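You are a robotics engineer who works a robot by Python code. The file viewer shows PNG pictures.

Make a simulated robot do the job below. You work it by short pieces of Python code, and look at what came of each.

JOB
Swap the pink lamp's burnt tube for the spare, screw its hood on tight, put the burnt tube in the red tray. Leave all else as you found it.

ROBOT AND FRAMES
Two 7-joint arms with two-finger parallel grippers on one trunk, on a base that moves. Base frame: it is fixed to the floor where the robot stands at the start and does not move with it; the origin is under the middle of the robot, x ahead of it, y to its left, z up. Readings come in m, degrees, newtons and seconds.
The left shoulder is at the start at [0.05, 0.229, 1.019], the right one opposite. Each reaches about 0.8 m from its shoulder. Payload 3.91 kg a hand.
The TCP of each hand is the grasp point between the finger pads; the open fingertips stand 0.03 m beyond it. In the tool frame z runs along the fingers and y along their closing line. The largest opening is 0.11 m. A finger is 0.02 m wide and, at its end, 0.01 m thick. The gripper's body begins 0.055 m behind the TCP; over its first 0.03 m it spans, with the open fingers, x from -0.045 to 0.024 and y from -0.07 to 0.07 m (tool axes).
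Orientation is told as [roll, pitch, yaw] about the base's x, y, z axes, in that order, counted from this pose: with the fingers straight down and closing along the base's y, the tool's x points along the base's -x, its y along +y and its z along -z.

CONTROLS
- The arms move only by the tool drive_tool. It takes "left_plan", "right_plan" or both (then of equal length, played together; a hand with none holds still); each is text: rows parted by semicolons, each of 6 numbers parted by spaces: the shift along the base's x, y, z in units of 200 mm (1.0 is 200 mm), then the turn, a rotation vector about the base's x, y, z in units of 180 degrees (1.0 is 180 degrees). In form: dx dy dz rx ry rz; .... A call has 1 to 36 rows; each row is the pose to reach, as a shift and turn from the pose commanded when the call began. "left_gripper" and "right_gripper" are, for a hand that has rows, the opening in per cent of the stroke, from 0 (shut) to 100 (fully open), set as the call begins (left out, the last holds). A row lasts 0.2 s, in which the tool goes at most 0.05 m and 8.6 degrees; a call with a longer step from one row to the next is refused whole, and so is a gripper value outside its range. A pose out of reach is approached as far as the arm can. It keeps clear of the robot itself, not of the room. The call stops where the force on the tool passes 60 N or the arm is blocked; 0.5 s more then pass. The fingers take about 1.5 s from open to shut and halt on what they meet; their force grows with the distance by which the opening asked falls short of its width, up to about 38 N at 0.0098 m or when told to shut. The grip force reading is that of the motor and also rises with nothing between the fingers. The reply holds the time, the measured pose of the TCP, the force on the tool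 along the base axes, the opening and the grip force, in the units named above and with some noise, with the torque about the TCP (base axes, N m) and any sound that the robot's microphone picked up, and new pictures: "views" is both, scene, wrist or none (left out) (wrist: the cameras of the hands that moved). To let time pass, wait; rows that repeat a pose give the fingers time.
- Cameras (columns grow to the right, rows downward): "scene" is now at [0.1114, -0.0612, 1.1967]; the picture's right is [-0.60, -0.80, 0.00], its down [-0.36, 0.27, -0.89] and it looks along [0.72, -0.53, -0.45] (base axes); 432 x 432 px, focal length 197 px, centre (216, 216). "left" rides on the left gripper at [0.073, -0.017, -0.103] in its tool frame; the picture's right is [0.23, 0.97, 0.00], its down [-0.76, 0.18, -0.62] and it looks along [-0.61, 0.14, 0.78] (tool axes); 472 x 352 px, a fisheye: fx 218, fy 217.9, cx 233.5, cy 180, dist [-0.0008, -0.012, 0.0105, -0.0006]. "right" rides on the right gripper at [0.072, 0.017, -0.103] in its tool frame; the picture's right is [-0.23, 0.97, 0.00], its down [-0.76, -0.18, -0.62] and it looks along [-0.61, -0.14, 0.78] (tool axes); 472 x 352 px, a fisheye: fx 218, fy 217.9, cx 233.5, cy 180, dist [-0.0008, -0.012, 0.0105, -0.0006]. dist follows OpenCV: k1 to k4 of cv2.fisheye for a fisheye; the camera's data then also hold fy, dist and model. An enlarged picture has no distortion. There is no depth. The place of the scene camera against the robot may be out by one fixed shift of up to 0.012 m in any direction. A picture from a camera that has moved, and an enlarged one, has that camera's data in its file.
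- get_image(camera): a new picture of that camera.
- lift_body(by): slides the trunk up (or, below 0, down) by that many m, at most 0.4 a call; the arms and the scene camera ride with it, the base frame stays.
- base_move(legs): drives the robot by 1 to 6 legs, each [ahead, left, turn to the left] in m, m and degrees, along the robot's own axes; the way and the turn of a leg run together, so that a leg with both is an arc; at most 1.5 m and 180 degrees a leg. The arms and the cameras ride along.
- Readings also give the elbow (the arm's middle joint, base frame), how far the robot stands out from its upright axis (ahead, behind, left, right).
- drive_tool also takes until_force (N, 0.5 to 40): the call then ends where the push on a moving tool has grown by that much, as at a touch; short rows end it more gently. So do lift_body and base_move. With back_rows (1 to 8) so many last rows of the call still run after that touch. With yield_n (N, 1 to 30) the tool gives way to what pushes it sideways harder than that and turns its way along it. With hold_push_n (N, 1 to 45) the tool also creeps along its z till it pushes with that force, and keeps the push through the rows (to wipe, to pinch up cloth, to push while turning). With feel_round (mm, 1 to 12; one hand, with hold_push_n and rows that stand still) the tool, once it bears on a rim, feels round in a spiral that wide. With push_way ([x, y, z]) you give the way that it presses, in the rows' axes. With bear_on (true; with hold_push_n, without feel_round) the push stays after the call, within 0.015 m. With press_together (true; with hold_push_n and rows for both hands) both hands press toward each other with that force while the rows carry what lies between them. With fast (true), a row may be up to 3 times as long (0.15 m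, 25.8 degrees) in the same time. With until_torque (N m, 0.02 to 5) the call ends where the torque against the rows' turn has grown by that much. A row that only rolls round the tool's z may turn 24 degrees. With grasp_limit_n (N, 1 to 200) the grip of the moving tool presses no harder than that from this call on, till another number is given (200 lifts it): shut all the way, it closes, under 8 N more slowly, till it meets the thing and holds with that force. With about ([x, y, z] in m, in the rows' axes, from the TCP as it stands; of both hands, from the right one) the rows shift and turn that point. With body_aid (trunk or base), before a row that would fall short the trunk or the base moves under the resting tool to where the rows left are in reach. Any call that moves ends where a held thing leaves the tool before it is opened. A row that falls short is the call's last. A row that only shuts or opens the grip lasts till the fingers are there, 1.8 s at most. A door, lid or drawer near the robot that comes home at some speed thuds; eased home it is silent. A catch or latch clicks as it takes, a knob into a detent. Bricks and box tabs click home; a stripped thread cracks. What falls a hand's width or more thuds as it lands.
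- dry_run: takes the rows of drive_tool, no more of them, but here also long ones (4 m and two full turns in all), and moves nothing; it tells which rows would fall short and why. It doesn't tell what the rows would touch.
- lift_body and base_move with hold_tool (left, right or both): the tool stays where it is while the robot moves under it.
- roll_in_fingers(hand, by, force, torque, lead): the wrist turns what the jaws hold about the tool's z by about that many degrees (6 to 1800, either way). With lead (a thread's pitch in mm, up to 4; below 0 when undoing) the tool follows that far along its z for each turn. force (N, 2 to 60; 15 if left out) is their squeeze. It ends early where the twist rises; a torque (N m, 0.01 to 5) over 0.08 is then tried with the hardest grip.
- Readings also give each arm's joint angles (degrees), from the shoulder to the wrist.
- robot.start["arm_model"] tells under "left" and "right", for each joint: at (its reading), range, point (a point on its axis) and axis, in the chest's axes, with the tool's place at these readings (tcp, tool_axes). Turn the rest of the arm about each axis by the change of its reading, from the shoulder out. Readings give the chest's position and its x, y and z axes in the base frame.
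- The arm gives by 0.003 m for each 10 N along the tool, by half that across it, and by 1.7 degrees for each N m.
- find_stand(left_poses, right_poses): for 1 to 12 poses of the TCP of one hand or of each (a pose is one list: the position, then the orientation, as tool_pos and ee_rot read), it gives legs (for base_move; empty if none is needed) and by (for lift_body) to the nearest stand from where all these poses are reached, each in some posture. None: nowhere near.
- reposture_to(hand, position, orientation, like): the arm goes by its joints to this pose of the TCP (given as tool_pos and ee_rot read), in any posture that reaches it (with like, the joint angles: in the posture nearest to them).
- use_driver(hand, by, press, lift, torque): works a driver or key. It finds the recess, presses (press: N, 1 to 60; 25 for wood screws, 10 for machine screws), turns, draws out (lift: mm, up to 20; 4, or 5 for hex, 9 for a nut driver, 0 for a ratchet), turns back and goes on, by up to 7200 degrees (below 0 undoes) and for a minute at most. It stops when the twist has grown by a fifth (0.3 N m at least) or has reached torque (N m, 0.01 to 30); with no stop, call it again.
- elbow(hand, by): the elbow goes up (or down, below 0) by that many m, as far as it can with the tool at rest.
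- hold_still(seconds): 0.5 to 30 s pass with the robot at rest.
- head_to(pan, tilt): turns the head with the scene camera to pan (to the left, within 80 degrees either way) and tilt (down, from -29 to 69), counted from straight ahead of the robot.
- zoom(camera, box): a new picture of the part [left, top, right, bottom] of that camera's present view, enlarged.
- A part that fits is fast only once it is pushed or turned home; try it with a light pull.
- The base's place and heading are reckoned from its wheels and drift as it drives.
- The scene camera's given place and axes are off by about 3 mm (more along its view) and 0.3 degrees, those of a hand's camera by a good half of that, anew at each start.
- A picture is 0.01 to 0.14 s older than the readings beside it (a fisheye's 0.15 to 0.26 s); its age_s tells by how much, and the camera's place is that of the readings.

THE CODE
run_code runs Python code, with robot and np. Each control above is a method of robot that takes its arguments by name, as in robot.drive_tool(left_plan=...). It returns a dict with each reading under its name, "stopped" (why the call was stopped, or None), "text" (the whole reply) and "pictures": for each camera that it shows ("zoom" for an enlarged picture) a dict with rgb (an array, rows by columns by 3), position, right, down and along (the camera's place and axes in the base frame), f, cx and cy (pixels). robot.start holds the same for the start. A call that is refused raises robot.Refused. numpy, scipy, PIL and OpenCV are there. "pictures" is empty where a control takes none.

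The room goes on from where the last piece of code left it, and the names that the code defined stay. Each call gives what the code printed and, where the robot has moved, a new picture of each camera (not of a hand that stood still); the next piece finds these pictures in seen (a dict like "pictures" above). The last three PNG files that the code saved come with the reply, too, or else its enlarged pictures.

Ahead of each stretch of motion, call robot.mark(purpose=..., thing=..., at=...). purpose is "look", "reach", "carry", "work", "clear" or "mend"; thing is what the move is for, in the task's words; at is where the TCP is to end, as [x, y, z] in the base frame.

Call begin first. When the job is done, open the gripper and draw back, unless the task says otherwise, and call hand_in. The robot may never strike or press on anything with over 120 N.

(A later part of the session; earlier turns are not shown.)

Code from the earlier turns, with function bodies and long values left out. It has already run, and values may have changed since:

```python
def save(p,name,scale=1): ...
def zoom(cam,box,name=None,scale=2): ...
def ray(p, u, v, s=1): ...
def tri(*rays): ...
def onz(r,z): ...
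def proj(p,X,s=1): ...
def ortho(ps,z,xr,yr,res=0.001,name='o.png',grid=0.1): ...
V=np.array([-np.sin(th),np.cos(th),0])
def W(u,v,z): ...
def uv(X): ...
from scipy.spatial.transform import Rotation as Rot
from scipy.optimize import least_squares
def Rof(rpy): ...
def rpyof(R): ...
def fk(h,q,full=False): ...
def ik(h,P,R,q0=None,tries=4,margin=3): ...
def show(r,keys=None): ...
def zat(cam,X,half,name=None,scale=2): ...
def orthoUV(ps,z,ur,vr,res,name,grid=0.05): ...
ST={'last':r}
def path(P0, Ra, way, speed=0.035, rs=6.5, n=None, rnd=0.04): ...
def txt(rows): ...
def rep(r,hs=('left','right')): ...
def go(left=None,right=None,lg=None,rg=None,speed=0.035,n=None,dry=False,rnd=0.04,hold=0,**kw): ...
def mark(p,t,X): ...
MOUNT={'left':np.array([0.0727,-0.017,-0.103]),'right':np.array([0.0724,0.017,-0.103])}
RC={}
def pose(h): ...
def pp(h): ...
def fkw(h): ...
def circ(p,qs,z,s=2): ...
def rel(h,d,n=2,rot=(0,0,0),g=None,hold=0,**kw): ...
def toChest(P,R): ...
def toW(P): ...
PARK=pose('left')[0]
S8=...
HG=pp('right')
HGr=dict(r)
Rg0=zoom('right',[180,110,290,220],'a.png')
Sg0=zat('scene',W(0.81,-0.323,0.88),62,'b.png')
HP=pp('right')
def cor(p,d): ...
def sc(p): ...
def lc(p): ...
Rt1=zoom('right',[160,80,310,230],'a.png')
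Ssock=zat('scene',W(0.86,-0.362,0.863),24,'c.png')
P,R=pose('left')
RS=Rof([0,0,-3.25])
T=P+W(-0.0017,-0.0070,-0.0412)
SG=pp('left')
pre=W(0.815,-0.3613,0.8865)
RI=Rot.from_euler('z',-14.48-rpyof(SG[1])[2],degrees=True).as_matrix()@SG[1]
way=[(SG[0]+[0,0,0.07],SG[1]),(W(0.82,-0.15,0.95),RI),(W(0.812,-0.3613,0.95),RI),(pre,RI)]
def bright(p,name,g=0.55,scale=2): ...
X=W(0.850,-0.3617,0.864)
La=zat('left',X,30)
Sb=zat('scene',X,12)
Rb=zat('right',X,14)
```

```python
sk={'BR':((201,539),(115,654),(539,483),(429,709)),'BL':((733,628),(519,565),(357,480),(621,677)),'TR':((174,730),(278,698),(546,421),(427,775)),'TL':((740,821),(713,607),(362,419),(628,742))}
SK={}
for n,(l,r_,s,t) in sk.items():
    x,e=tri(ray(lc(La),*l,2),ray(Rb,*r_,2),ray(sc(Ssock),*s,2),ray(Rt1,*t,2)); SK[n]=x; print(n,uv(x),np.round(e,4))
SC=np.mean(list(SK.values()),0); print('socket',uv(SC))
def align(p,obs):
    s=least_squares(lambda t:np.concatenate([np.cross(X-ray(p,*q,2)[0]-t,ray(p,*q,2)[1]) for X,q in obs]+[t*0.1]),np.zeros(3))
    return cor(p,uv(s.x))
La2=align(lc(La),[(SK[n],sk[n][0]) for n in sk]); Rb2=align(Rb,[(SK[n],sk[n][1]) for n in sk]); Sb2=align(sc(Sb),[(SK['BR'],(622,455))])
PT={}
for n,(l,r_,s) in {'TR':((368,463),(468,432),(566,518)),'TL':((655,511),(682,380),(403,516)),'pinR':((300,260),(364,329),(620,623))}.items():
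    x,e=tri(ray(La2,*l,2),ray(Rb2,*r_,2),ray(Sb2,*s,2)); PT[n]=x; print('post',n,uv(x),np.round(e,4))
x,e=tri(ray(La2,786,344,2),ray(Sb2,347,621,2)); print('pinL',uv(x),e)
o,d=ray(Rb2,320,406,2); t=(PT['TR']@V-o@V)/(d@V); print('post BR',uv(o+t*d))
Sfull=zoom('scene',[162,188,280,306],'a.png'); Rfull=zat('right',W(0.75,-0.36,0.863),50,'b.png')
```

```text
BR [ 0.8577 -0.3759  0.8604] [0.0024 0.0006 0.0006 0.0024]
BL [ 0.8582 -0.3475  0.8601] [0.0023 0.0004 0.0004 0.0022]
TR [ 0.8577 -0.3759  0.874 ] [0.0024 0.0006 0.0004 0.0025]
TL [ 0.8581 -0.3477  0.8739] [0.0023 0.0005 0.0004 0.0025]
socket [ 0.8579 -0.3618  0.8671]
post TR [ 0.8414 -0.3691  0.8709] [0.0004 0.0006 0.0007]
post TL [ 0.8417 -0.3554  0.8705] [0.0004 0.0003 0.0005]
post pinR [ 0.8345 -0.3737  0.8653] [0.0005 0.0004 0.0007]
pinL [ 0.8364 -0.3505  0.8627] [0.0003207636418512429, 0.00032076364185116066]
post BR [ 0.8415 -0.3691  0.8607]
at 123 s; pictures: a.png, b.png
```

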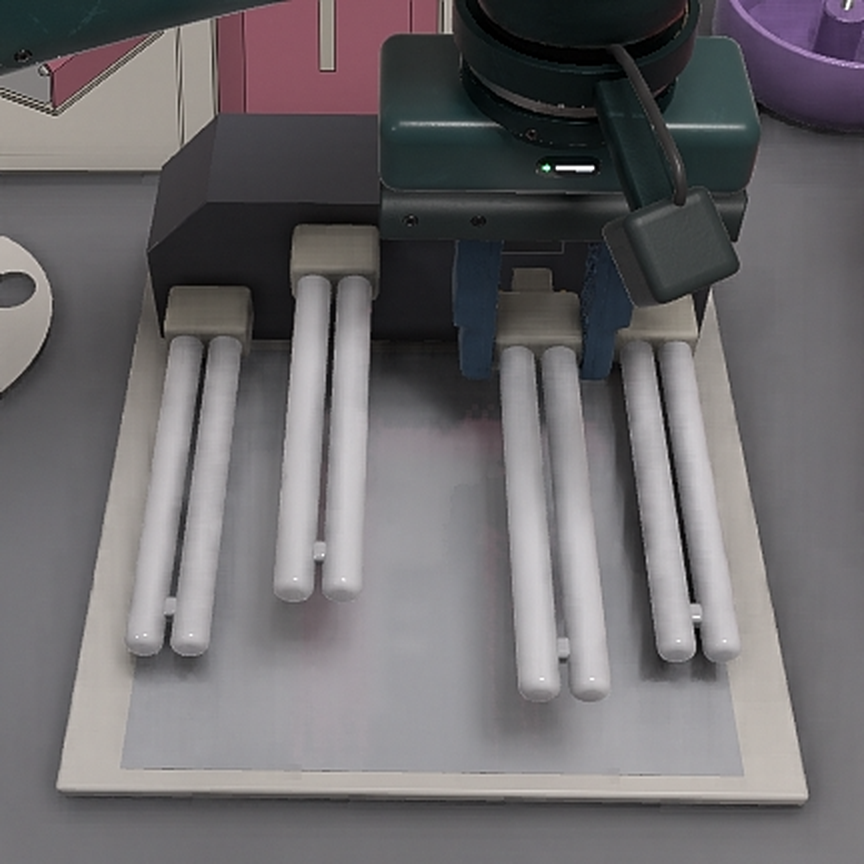

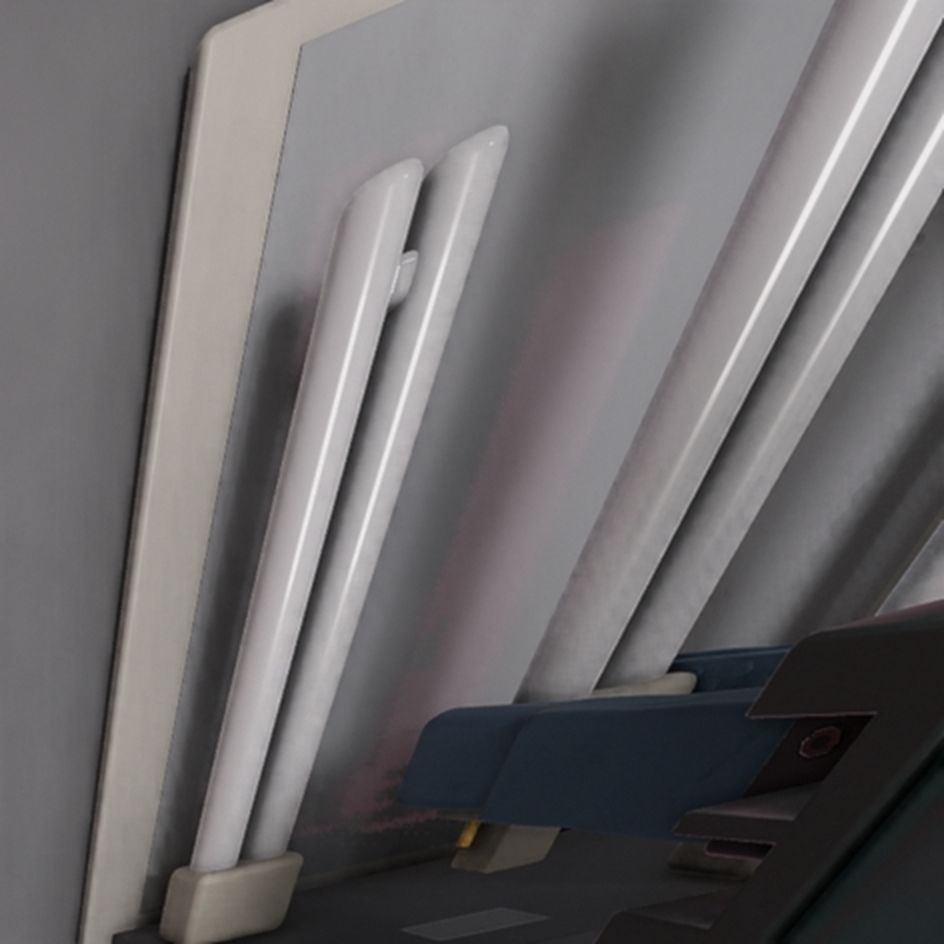

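```python
mark('work',"the spare tube",W(0.845,-0.3615,0.887))
rows=[np.r_[W(0.006,0.0002,0.001),np.radians([-0.1,0,-0.1])],np.r_[W(0.012,0.0003,0.0015),np.radians([-0.15,0,-0.18])]]
for du in (0.016,0.020,0.023,0.026,0.028,0.030,0.0315,0.033,0.034):
    rows.append(np.r_[W(du,0.0003-0.008*(du-0.012),0.0015),np.radians([-0.15,0,-0.18])])
r=robot.drive_tool(left_plan=txt(rows),until_force=16); rep(r,('left',)); pp('left')
Lt3=zoom('left',[160,80,310,230]); bright(Lt3,'a.png'); Sx=zat('scene',W(0.83,-0.36,0.87),36,'b.png'); Rx=zat('right',W(0.85,-0.38,0.86),20); bright(Rx,'c.png')
```

```text
t 125.0 stopped: None
  left uvz [ 0.8453 -0.3608  0.8873] rot [0.2, 0.1, -14.7] F [-11.8   2.7   2.1] T [-0.   -0.1  -0.02] open 0.0307 grip 38.0 q [79.3, 1.9, -81.6, 70.3, 77.3, -94.2, 66.2] elbow [ 0.71 -0.09  1.06]
  > left joints allow a turn about the tool's z of: [230.0, -110.0]
  > heard: snap
  cam-pose left [ 0.8453 -0.3608  0.8877] [  0.31   0.31 -14.68]
at 125 s; pictures: scene, left, a.png, b.png, c.png
```

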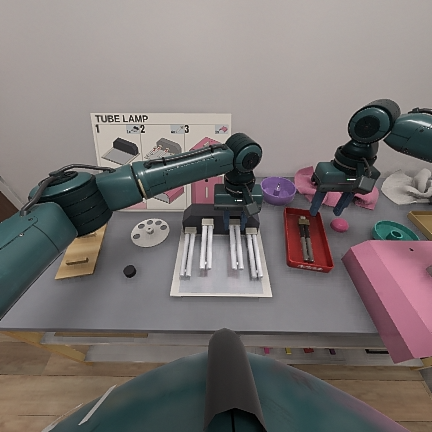

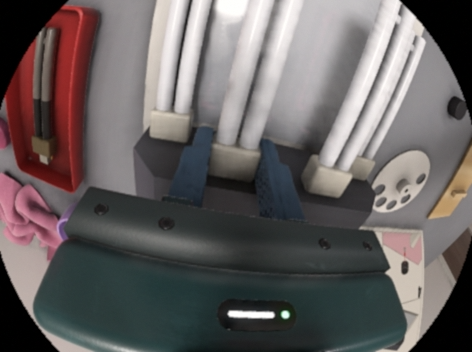

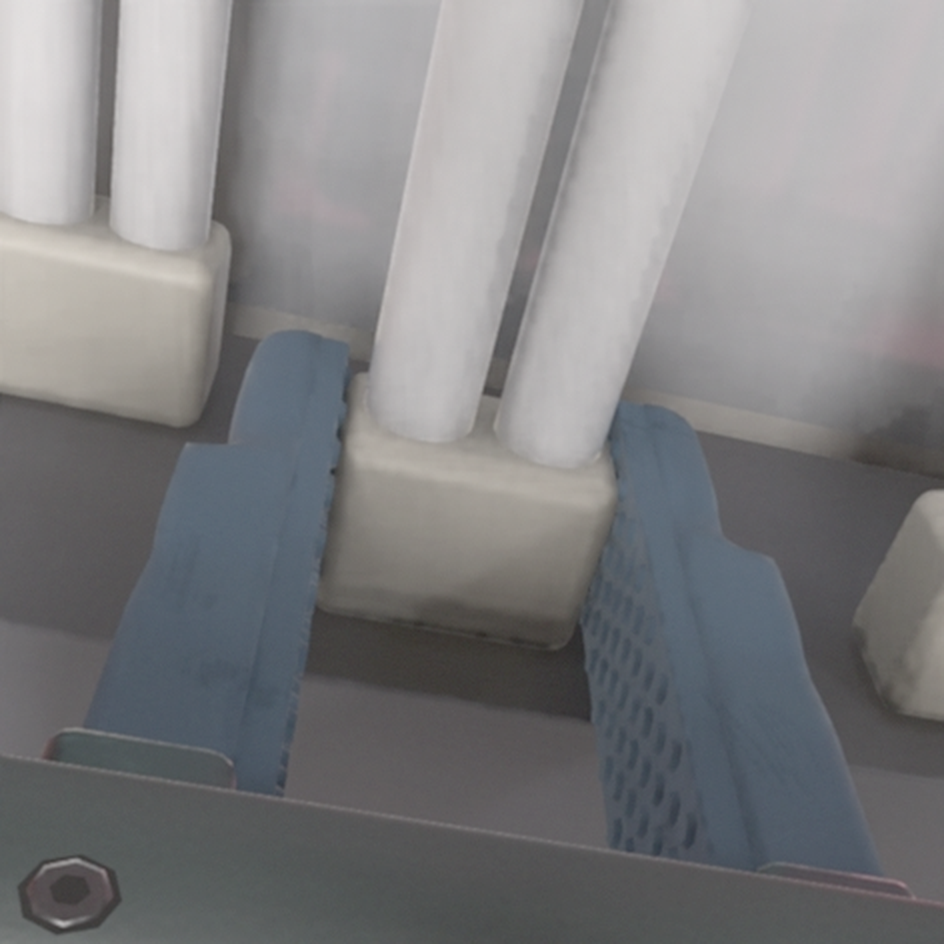

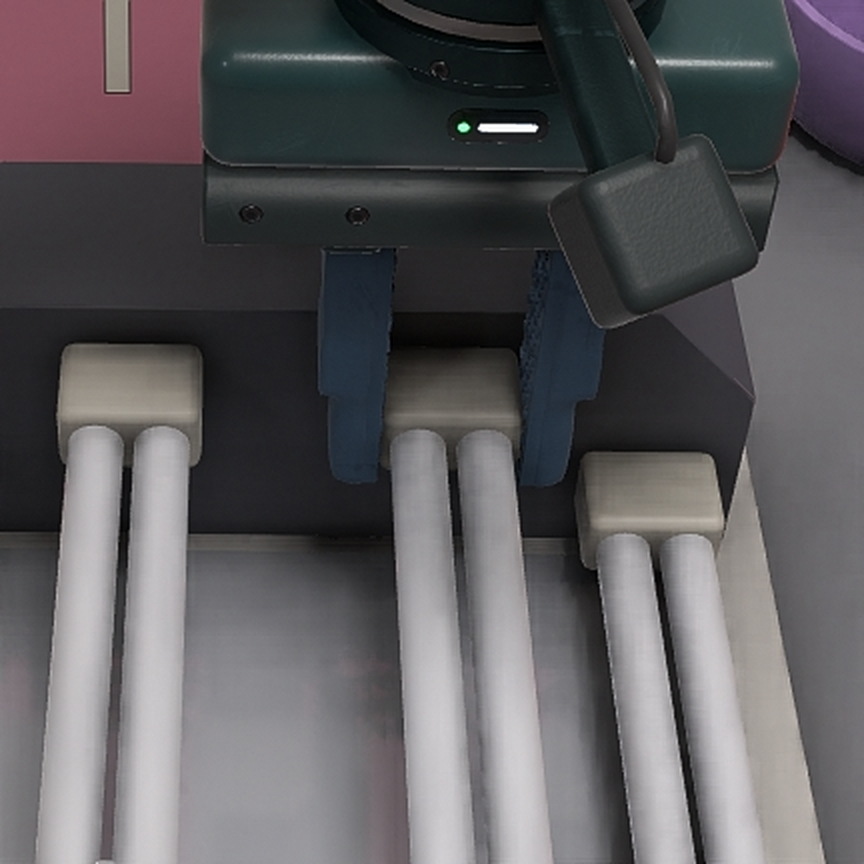

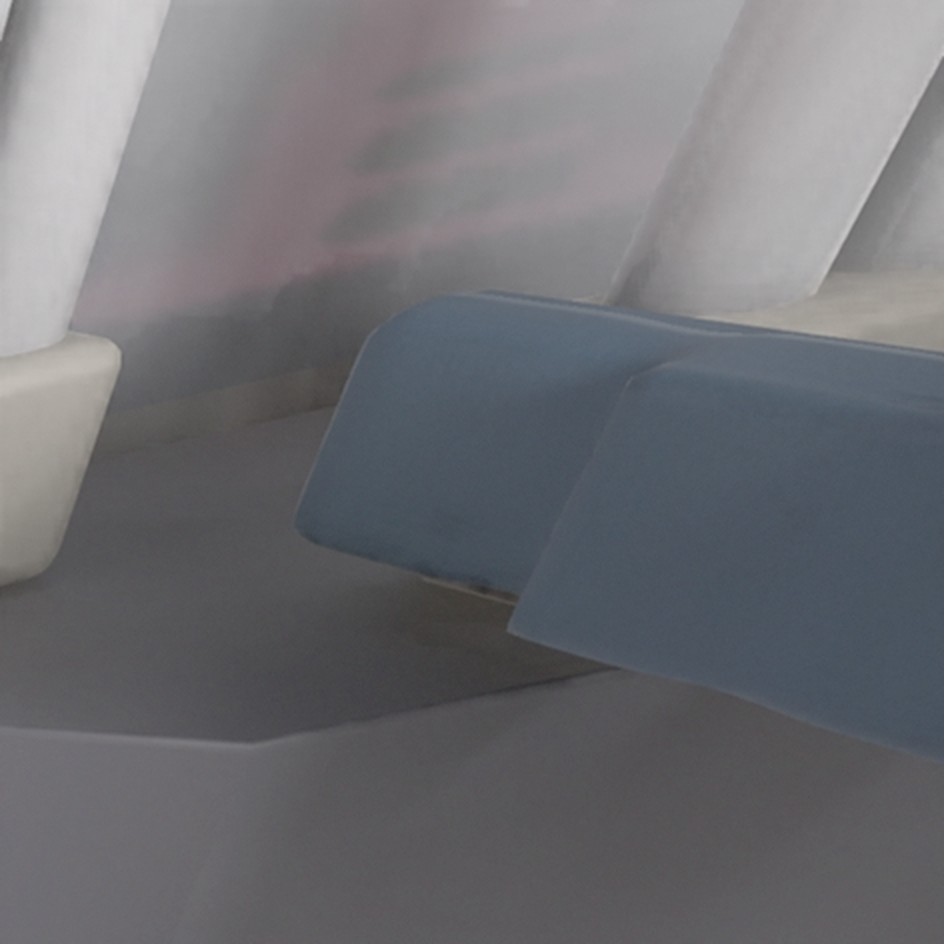

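```python
r=rel('left',(-0.0030,0,0),n=2,hold=2); pp('left')
f=uv(np.array(r['left_mean force']))[0]; print(f)
if f<2.0:
    k=(f+11.8)/0.003; d=min((3.0-f)/k,0.0014); print(k,d)
    r=rel('left',(-d,0,0),n=1,hold=2); pp('left'); print(uv(np.array(r['left_mean force'])))
Sx=zat('scene',W(0.83,-0.36,0.87),36,'b.png')
```

```text
t 125.9 stopped: None
  left uvz [ 0.8453 -0.3608  0.8873] rot [0.2, 0.1, -14.6] F [-3.6  0.4  2.9] T [ 0.03 -0.01 -0.09] open 0.0307 grip 38.0 q [79.2, 2.1, -81.5, 70.6, 77.2, -94.2, 66.4] elbow [ 0.71 -0.1   1.06]
  > left_mean force: [-3.15, 1.34, 2.78]
  > right_mean force: [0.03, 0.08, 0.1]
  > left joints allow a turn about the tool's z of: [240.0, -120.0]
  cam-pose left [ 0.8453 -0.3608  0.8877] [  0.29   0.26 -14.64]
-3.380606877872944
2806.464374042352 0.0014
t 126.6 stopped: None
  left uvz [ 0.8452 -0.3608  0.8873] rot [0.2, 0.0, -14.6] F [-0.5 -0.8  2.4] T [ 0.03  0.01 -0.14] open 0.0307 grip 38.4 q [79.2, 2.1, -81.5, 70.7, 77.2, -94.2, 66.5] elbow [ 0.71 -0.1   1.06]
  > left_mean force: [-0.51, 0.08, 2.37]
  > right_mean force: [0.1, -0.07, 0.04]
  > left joints allow a turn about the tool's z of: [240.0, -120.0]
  cam-pose left [ 0.8453 -0.3608  0.8876] [  0.28   0.22 -14.63]
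[-0.5142 -0.0458  2.37  ]
at 127 s; pictures: scene, b.png
```

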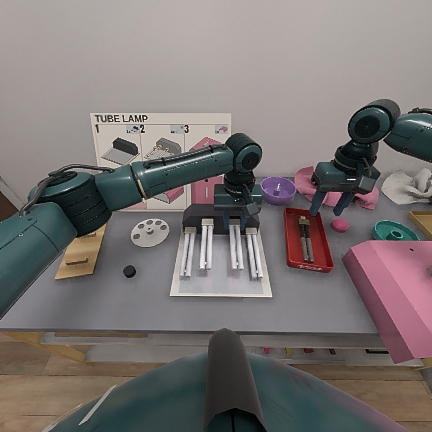

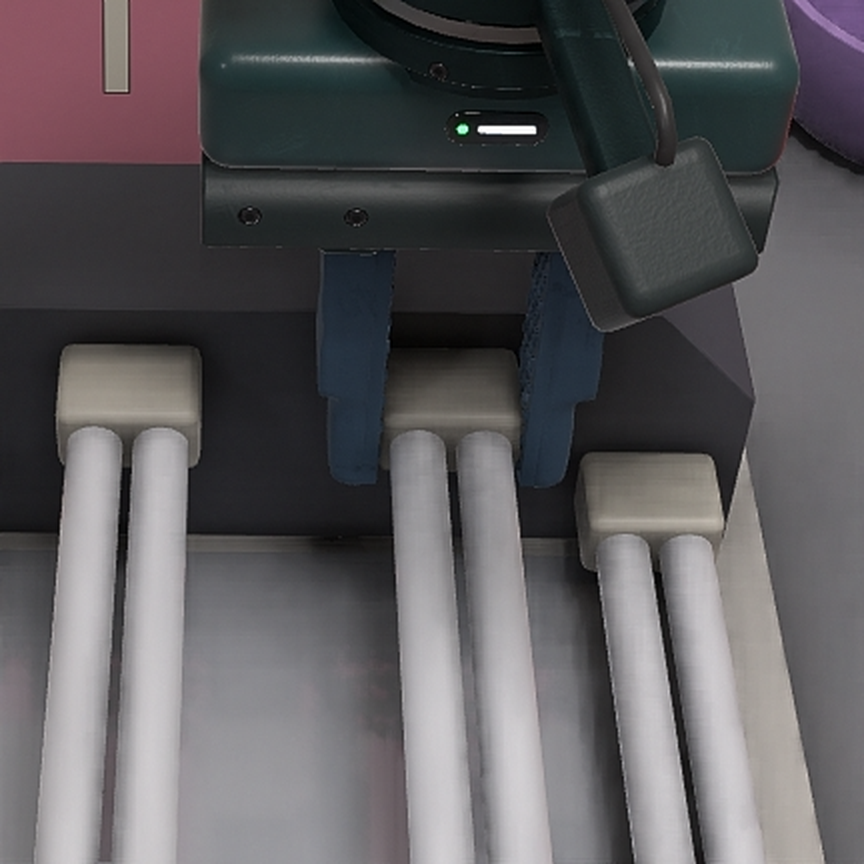

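```python
r=rel('left',(-0.0016,0,0.0004),n=1,hold=2); pp('left'); print(uv(np.array(r['left_mean force'])))
Sx=zat('scene',W(0.83,-0.36,0.87),36,'b.png')
```

```text
t 127.3 stopped: None
  left uvz [ 0.8452 -0.3608  0.8873] rot [0.2, 0.0, -14.6] F [ 4.7 -2.  -0.3] T [ 0.06  0.   -0.22] open 0.0307 grip 38.0 q [79.2, 2.2, -81.4, 71.0, 77.1, -94.2, 66.6] elbow [ 0.71 -0.1   1.06]
  > left_mean force: [4.48, -2.72, 0.19]
  > right_mean force: [0.12, 0.02, -0.32]
  > left joints allow a turn about the tool's z of: [240.0, -110.0]
  cam-pose left [ 0.8453 -0.3609  0.8876] [  0.27   0.2  -14.63]
[ 5.005  -1.5554  0.19  ]
at 127 s; pictures: scene, b.png
```

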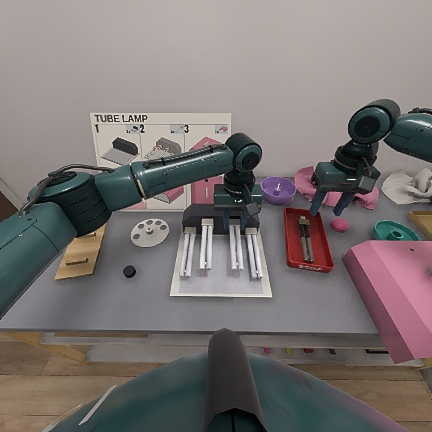

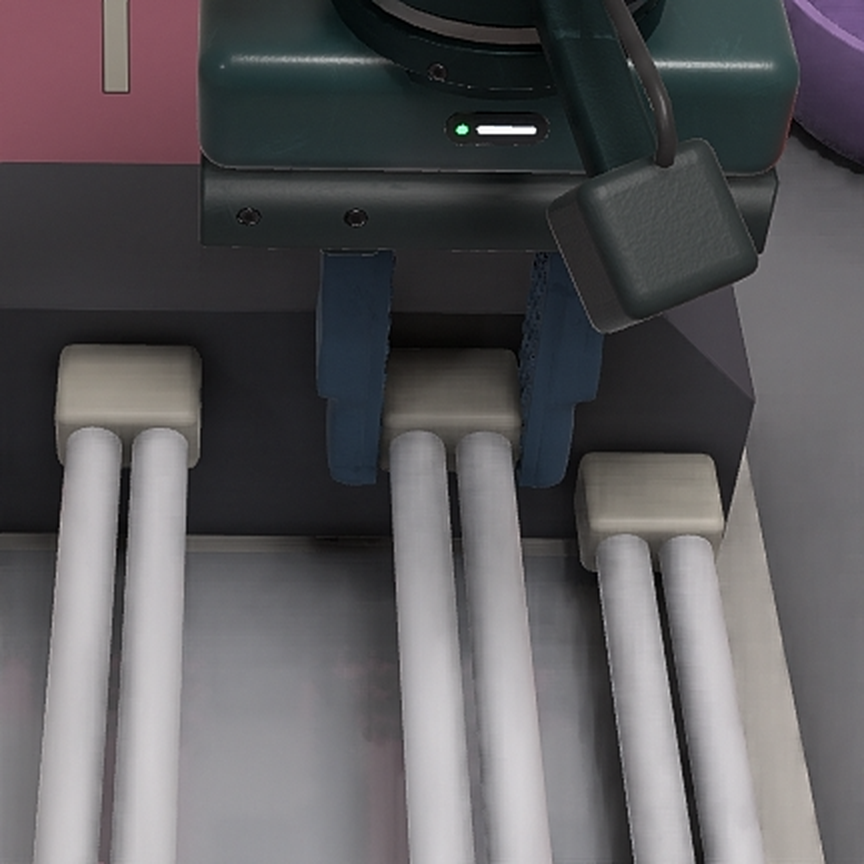

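```python
RN=Rof([0,0,10]); lw=PARK+[0,0,0.13]
def camat(h,P,R):
    C=R@RC[h]; p=dict(robot.start['pictures'][h]); p.update(position=P+R@MOUNT[h],right=C[:,0],down=C[:,1],along=C[:,2]); return p
for y in (-14,0,10): print(y,proj(camat('left',lw,Rof([0,0,y])),W(0.887,-0.326,0.89)))
RN=Rof([0,0,0])
mark('clear',"the spare tube",W(0.84,-0.361,0.95))
r=rel('left',(0.0008,0,0),n=1,g=44)
P,R=pose('left')
mark('reach',"the hood",HP[0])
lway=[(P+W(-0.003,0,0.075),R),(lw,RN)]; rway=[(W(0.76,-0.68,0.985),HP[1]),(HP[0]+[0,0,0.065],HP[1]),(HP[0]+[0,0,0.03],HP[1])]
go(left=lway,right=rway,dry=True)
r=go(left=lway,right=rway,rg=32,rnd=0.03,speed=0.032); pp('right')
Sfull=zoom('scene',[162,188,280,306],'a.png'); R8=zat('right',HP[0]+[0,0,-0.02],75,'b.png')
```

```text
-14 [ 54.1961 192.7811]
0 [ 29.3535 155.5893]
10 [ 16.0953 124.25  ]
t 128.4 stopped: None
  left uvz [ 0.8426 -0.3623  0.8874] rot [0.2, 0.0, -14.7] F [-0.1  0.1 -0.2] T [-0.02 -0.01  0.  ] open 0.0491 grip 0.0 q [79.0, 2.3, -81.5, 71.4, 77.1, -94.2, 66.9] elbow [ 0.71 -0.09  1.06]
  > left joints allow a turn about the tool's z of: [240.0, -110.0]
every row is in reach
t 131.4 stopped: None
  left uvz [ 0.7409 -0.0946  0.9648] rot [0.0, -0.3, 0.1] F [ 0.7 -0.2 -0.3] T [ 0.01  0.03 -0.03] open 0.0491 grip 0.1 q [82.3, 56.3, -73.2, 120.7, 91.4, -100.9, 77.8] elbow [0.59 0.16 1.1 ]
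  right uvz [ 0.6631 -0.7685  0.9509] rot [0.0, 0.0, -14.2] F [-0.7 -0.4 -0.9] T [ 0.04 -0.    0.  ] open 0.0348 grip 0.1 q [88.1, 99.8, -83.4, 119.8, 92.6, -94.0, 20.6] elbow [ 0.38 -0.85  1.12]
  > left joints allow a turn about the tool's z of: [250.0, -90.0]
  > right joints allow a turn about the tool's z of: [150.0, -190.0]
  cam-pose right [ 0.6627 -0.7702  0.9504] [ -0.02  -0.07 -14.31]
at 131 s; pictures: scene, right, left, a.png, b.png
```

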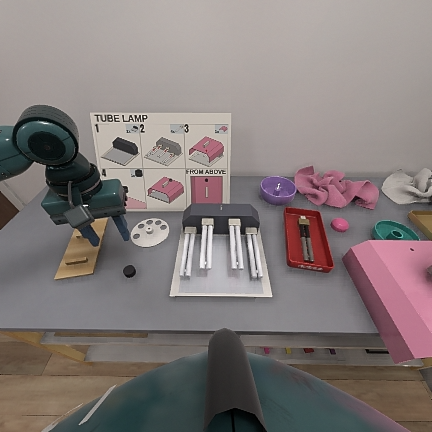

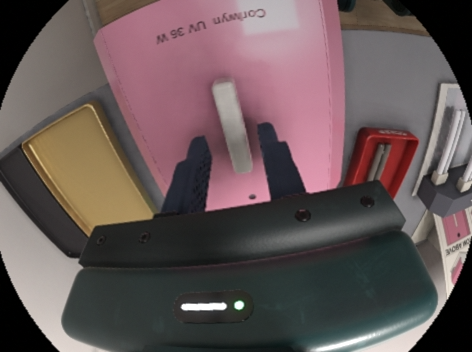

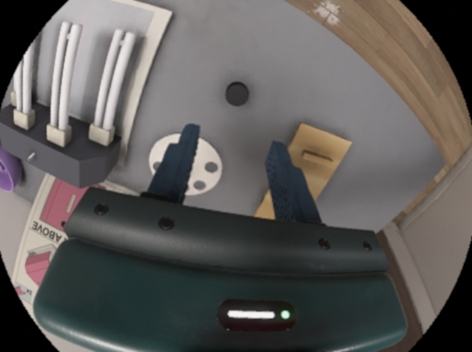

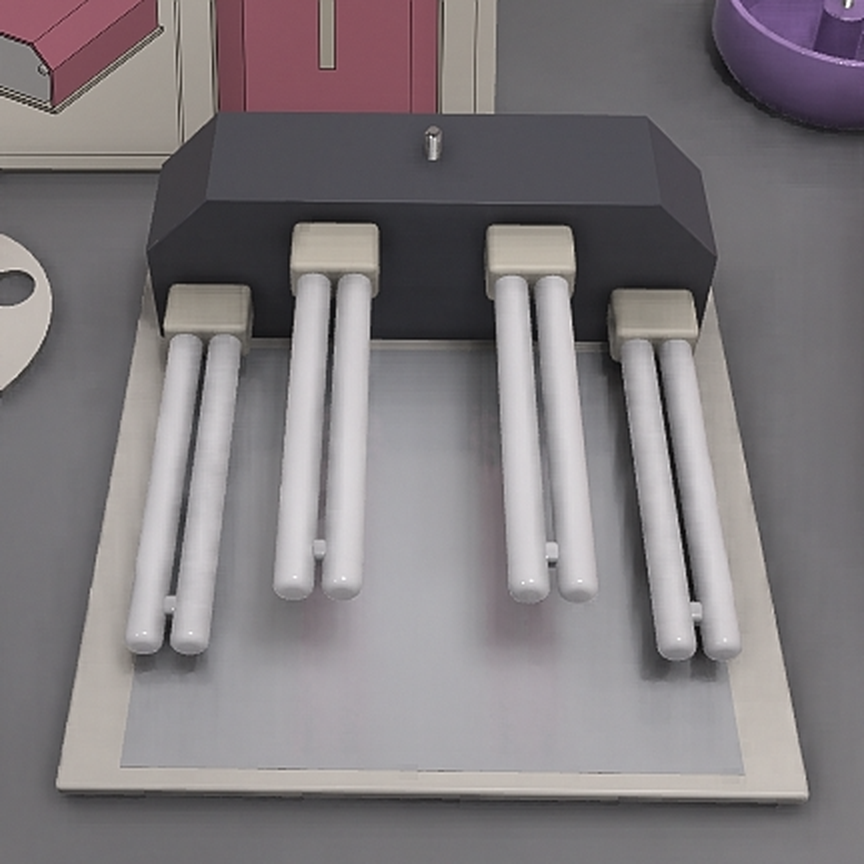

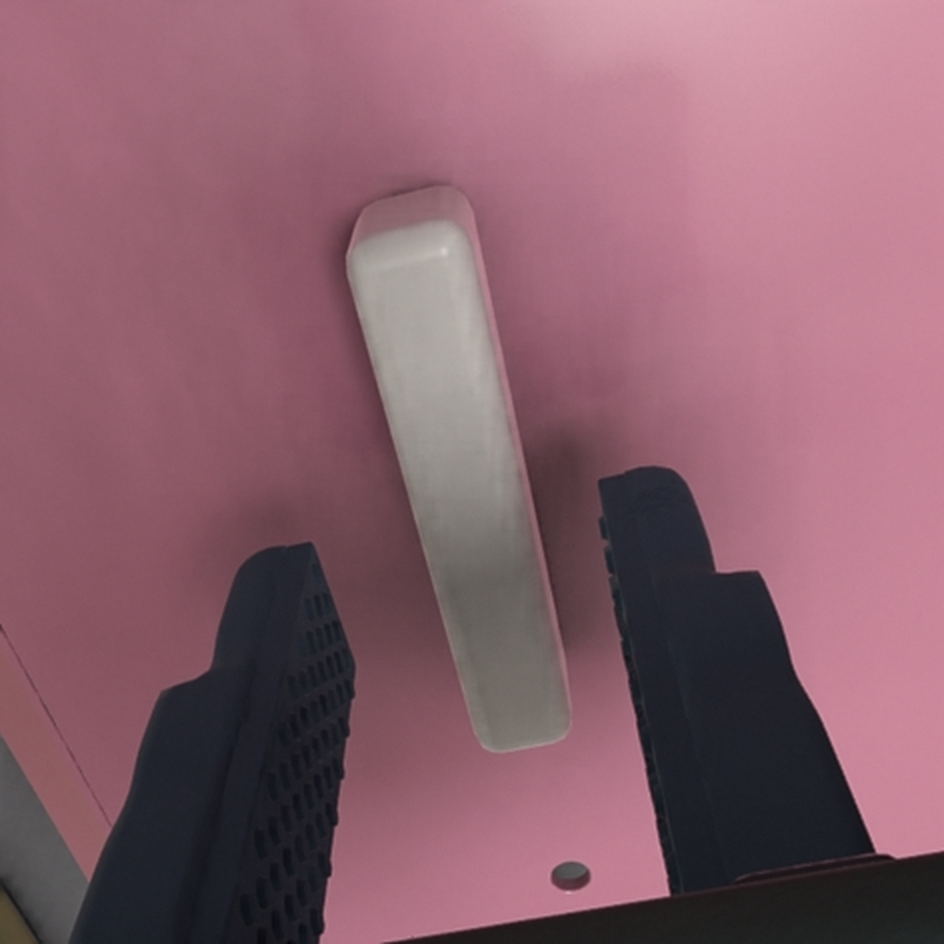

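```python
r=go(right=[(HP[0]+[0,0,0.0002],HP[1])],n=5,rg=26)
r=rel('right',(0,0,0),n=1,g=0); P,R=pp('right')
Rg3=zoom('right',[180,110,290,220]); save(np.hstack([Rg0['rgb'],Rg3['rgb']]),'a.png',1.5)
mark('carry',"the hood",HG[0])
way=[(P+[0,0,0.08],R),(W(0.72,-0.60,1.058),HG[1]),(HG[0]+[0,0,0.13],HG[1]),(HG[0]+[0,0,0.062],HG[1])]
go(right=way,dry=True)
r=go(right=way,rnd=0.03,speed=0.032); pp('right')
Sg1=zat('scene',W(0.81,-0.323,0.88),62,'b.png')
```

```text
t 132.7 stopped: None
  right uvz [ 0.6629 -0.7691  0.9202] rot [-0.1, 0.0, -14.2] F [-0.4  0.4 -0.4] T [-0.01  0.01 -0.03] open 0.0288 grip 0.1 q [84.9, 99.8, -86.6, 119.8, 89.9, -88.2, 20.5] elbow [ 0.38 -0.85  1.12]
  > right joints allow a turn about the tool's z of: [150.0, -190.0]
t 133.5 stopped: None
  right uvz [ 0.663  -0.769   0.9202] rot [-0.1, 0.0, -14.2] F [ 0.2 -0.1  0.3] T [ 0.01 -0.01 -0.01] open 0.0155 grip 38.1 q [84.9, 99.8, -86.6, 119.8, 89.9, -88.2, 20.5] elbow [ 0.38 -0.86  1.12]
  > left_mean force: [0.01, 0.2, -0.18]
  > right_mean force: [0.09, 0.25, -0.02]
  > right joints allow a turn about the tool's z of: [150.0, -190.0]
  cam-pose right [ 0.6639 -0.769   0.9208] [ -0.05  -0.1  -14.23]
every row is in reach
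t 138.1 stopped: None
  right uvz [ 0.7969 -0.324   0.9892] rot [0.0, -0.1, -14.8] F [-0.6  0.  -2. ] T [-0.01  0.01  0.02] open 0.0155 grip 38.1 q [95.8, 16.2, -86.1, 92.3, 95.8, -95.4, 77.6] elbow [ 0.71 -0.61  1.15]
  > right joints allow a turn about the tool's z of: [90.0, -250.0]
  cam-pose right [ 0.7965 -0.3257  0.9878] [ -0.17  -0.03 -14.95]
at 138 s; pictures: scene, right, a.png, b.png
```

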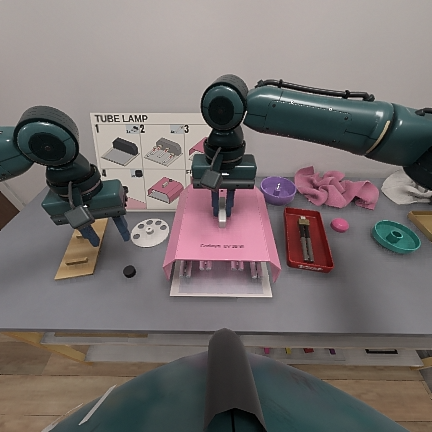

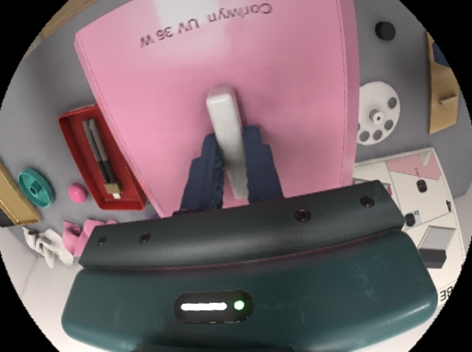

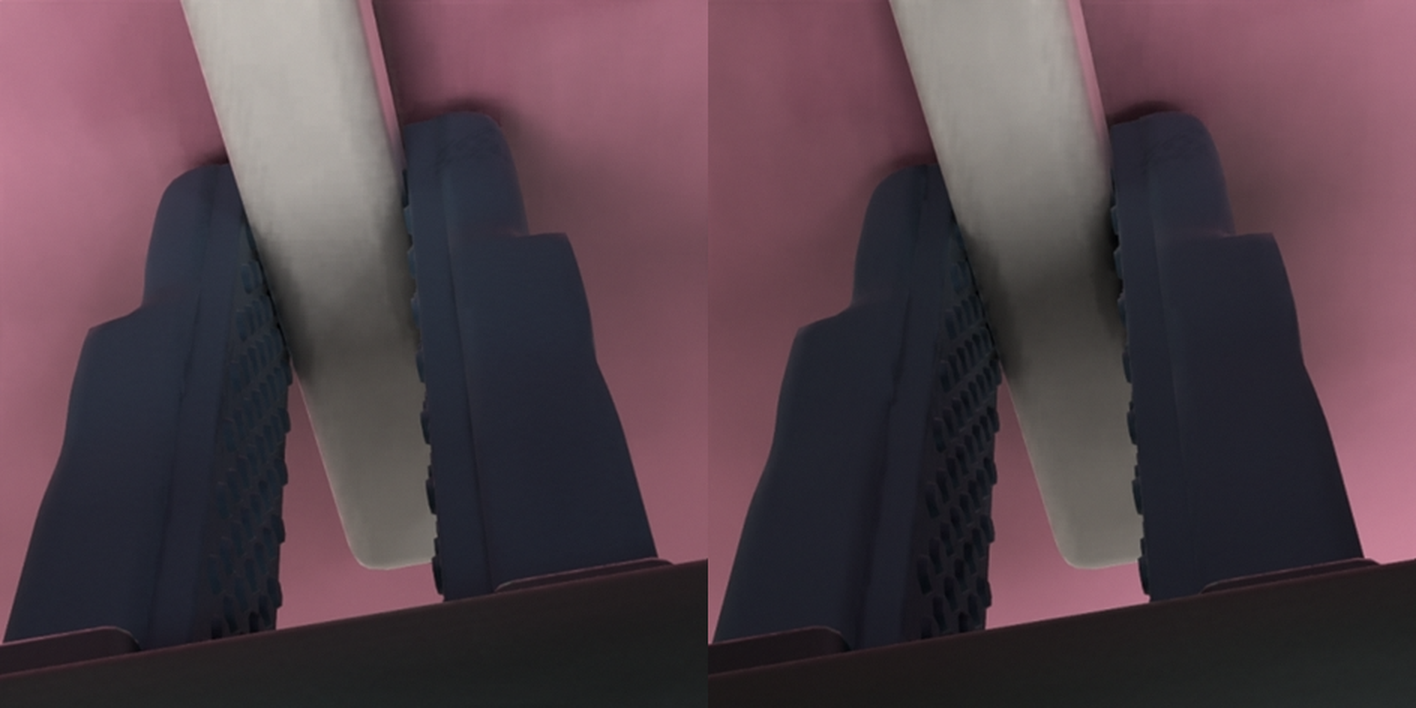

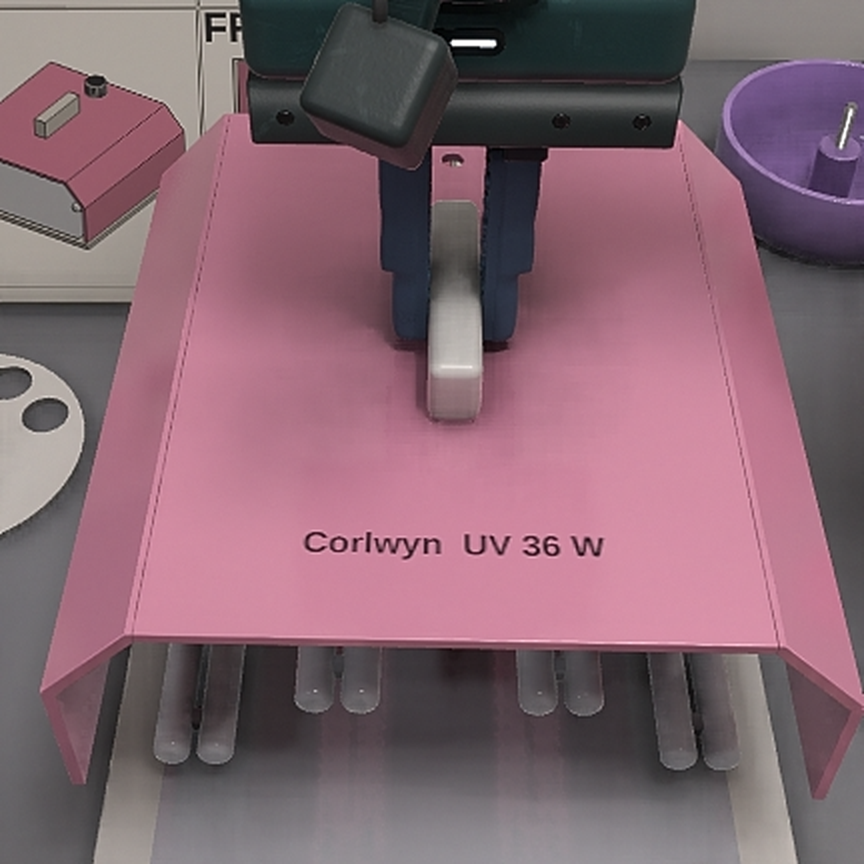

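```python
A=np.array([uv(onz(ray(sc(Sg0),*q,2),0.887)) for q in [(160,756),(741,763)]]); B=np.array([uv(onz(ray(sc(Sg1),*q,2),0.887+0.0605)) for q in [(132,634),(779,646)]])
print(A,B,B-A)
print('hole now',uv(onz(ray(sc(Sg1),452,160,2),0.9475)),'hole then',uv(onz(ray(sc(S8),455,288,2),0.887)))
rv=np.radians([0.1,0,0.38])
rows=[np.r_[W(-0.0008,0.0008,-0.004),rv]]+[np.r_[W(-0.0008,0.0008,-dz),rv] for dz in (0.012,0.022,0.032,0.040,0.045)]
r=robot.drive_tool(right_plan=txt(rows),until_force=4); rep(r,('right',)); pp('right')
Sg2=zat('scene',W(0.81,-0.323,0.88),62,'b.png'); Lh=zat('left',W(0.887,-0.326,0.895),16,'a.png')
```

```text
[[ 0.6786 -0.2365  0.887 ]
 [ 0.677  -0.4101  0.887 ]] [[ 0.682  -0.2365  0.9475]
 [ 0.6788 -0.4102  0.9475]] [[ 0.0033  0.      0.0605]
 [ 0.0019 -0.0001  0.0605]]
hole now [ 0.8893 -0.3264  0.9475] hole then [ 0.8869 -0.3255  0.887 ]
t 140.3 stopped: None
  right uvz [ 0.7951 -0.325   0.9459] rot [0.0, 0.1, -14.4] F [-0.1 -0.4 -3.2] T [-0.    0.01  0.03] open 0.0155 grip 38.4 q [91.6, 16.5, -88.6, 93.7, 91.7, -91.8, 77.8] elbow [ 0.71 -0.61  1.13]
  > right joints allow a turn about the tool's z of: [90.0, -250.0]
  cam-pose right [ 0.7935 -0.3247  0.9436] [ -0.06   0.09 -14.28]
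at 140 s; pictures: scene, right, b.png, a.png
```

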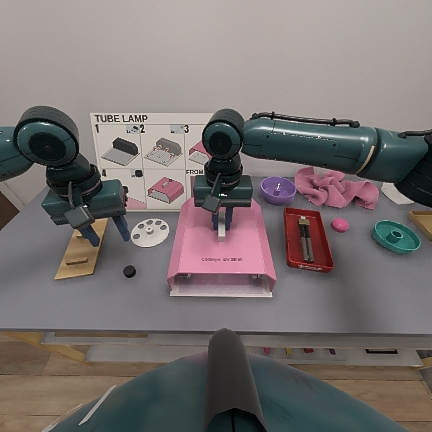

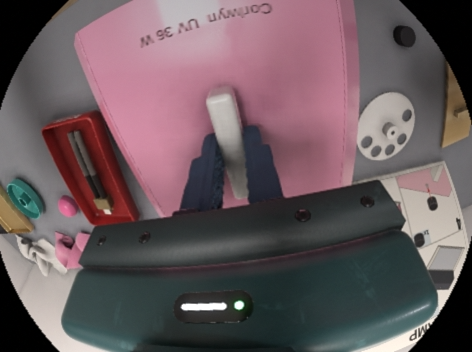

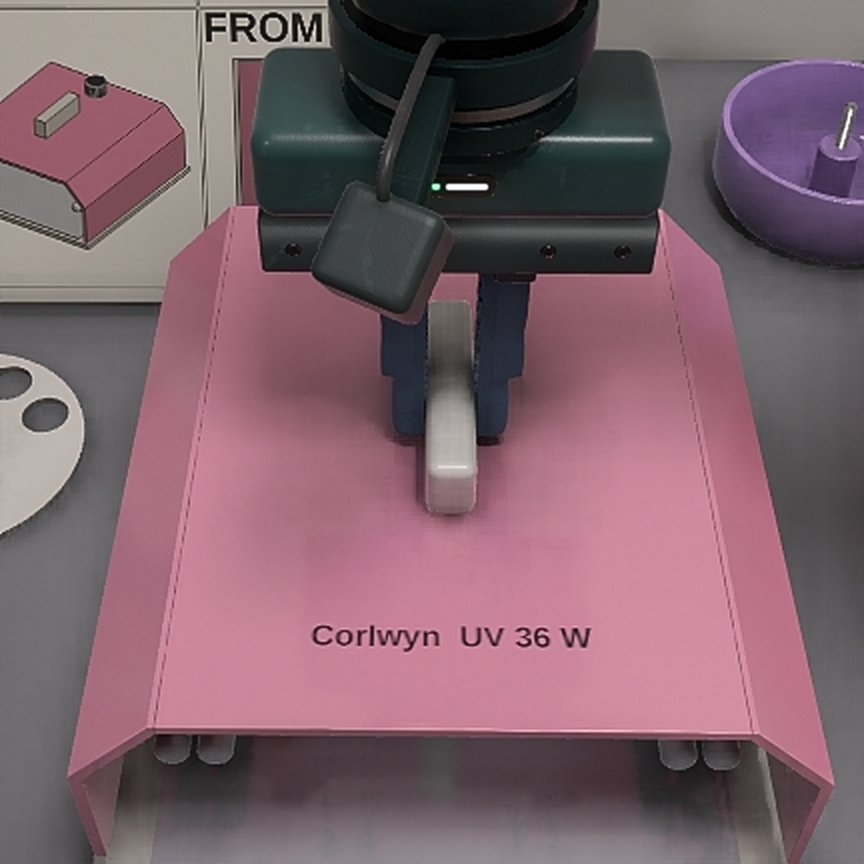

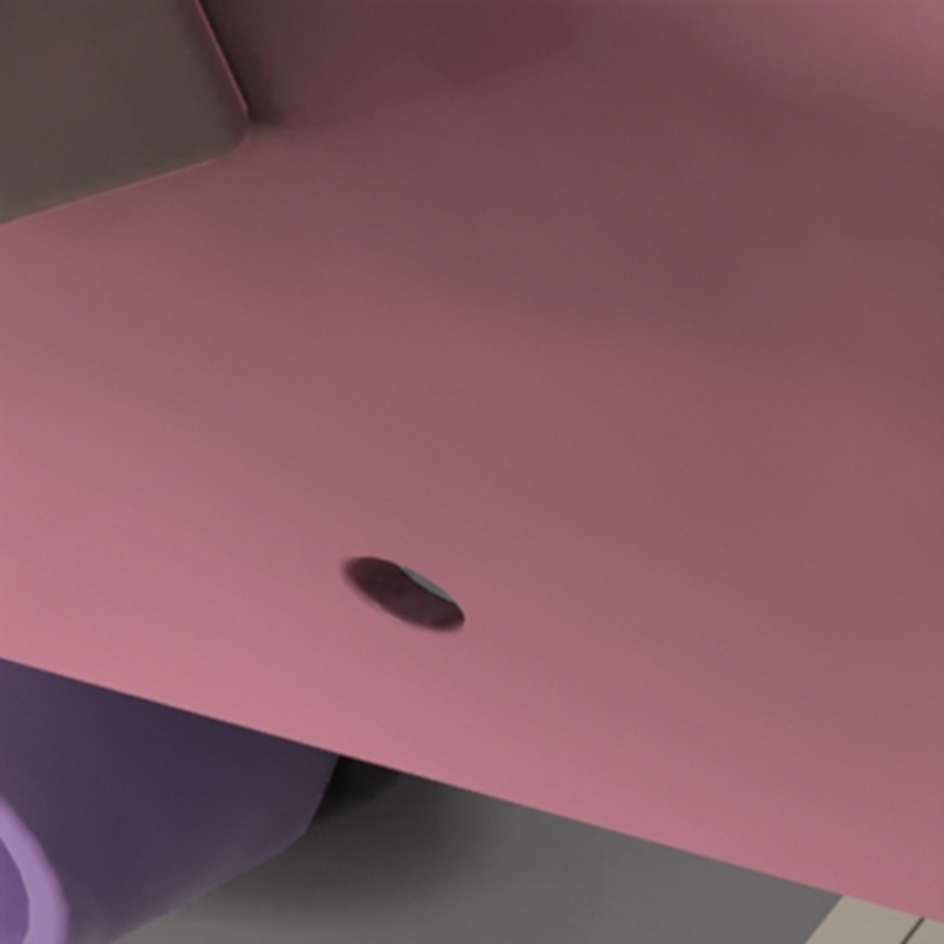

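```python
def fkr(r,h):
    P,R=fk(h,r[h+'_joint angles']); C=np.array(r['chest axes']).T; return C@P+r['chest position'],C@R
for rr in (HGr,ST['last']):
    P,R=fkr(rr,'right'); print(uv(P),rpyof(R).round(2),uv(P+R@np.array([-0.09,0,0.04])),rr['chest position'])
A=np.array([uv(onz(ray(sc(Sg0),*q,2),0.887)) for q in [(160,756),(741,763),(237,238),(175,292),(712,295)]])
for dz in (0.016,0.017,0.018):
    B=np.array([uv(onz(ray(sc(Sg2),*q,2),0.887+dz)) for q in [(153,728),(754,734),(235,207),(170,262),(720,265)]]); print(dz,(B-A)[:3,:2].round(4).tolist())
print(uv(Sg0['position']),uv(Sg2['position']))
```

```text
[ 0.7957 -0.3251  0.9282] [ -0.03  -0.07 -14.45] [ 0.8857 -0.3258  0.8883] [0.2694, -0.3936, 1.1171]
[ 0.7949 -0.3246  0.9451] [ -0.04   0.08 -14.28] [ 0.8848 -0.3251  0.905 ] [0.2694, -0.3936, 1.1165]
0.016 [[0.0002, -0.0002], [0.0005, -0.001], [0.0004, -0.0007]]
0.017 [[-0.0004, -0.0004], [-0.0, -0.0008], [-0.0008, -0.0009]]
0.018 [[-0.0009, -0.0006], [-0.0006, -0.0005], [-0.002, -0.0011]]
[ 0.4756 -0.3157  1.2639] [ 0.4759 -0.3157  1.2633]
at 140 s; pictures: none, as the robot has not moved
```

```python
rv=np.radians([0,0,-0.1])
rows=[np.r_[W(0.0007,0.0002,-dz),rv] for dz in (0.002,0.005,0.008,0.011,0.014,0.016,0.018,0.020,0.022)]
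r=robot.drive_tool(right_plan=txt(rows),until_force=4); rep(r,('right',)); pp('right')
Sg2=zat('scene',W(0.81,-0.323,0.88),62,'b.png'); Lh=zat('left',W(0.887,-0.326,0.895),16,'a.png')
```

```text
t 142.6 stopped: stopped in row 9 (right hand): the force on the tool changed by as much as was asked; the commanded pose now lies on the row's line, as far along as the tool got
  right uvz [ 0.7953 -0.3245  0.9283] rot [0.1, 0.0, -14.5] F [-0.3 -0.8 -3. ] T [ 0.01 -0.02 -0.02] open 0.0155 grip 37.8 q [90.8, 16.5, -90.5, 93.8, 90.7, -89.7, 77.9] elbow [ 0.71 -0.62  1.12]
  > right joints allow a turn about the tool's z of: [90.0, -250.0]
  > stopped in row 9 (right hand): the force on the tool changed by as much as was asked; the commanded pose now lies on the row's line, as far along as the tool got
  cam-pose right [ 0.7949 -0.3252  0.9273] [ -0.07  -0.08 -14.45]
at 143 s; pictures: scene, right, b.png, a.png
```

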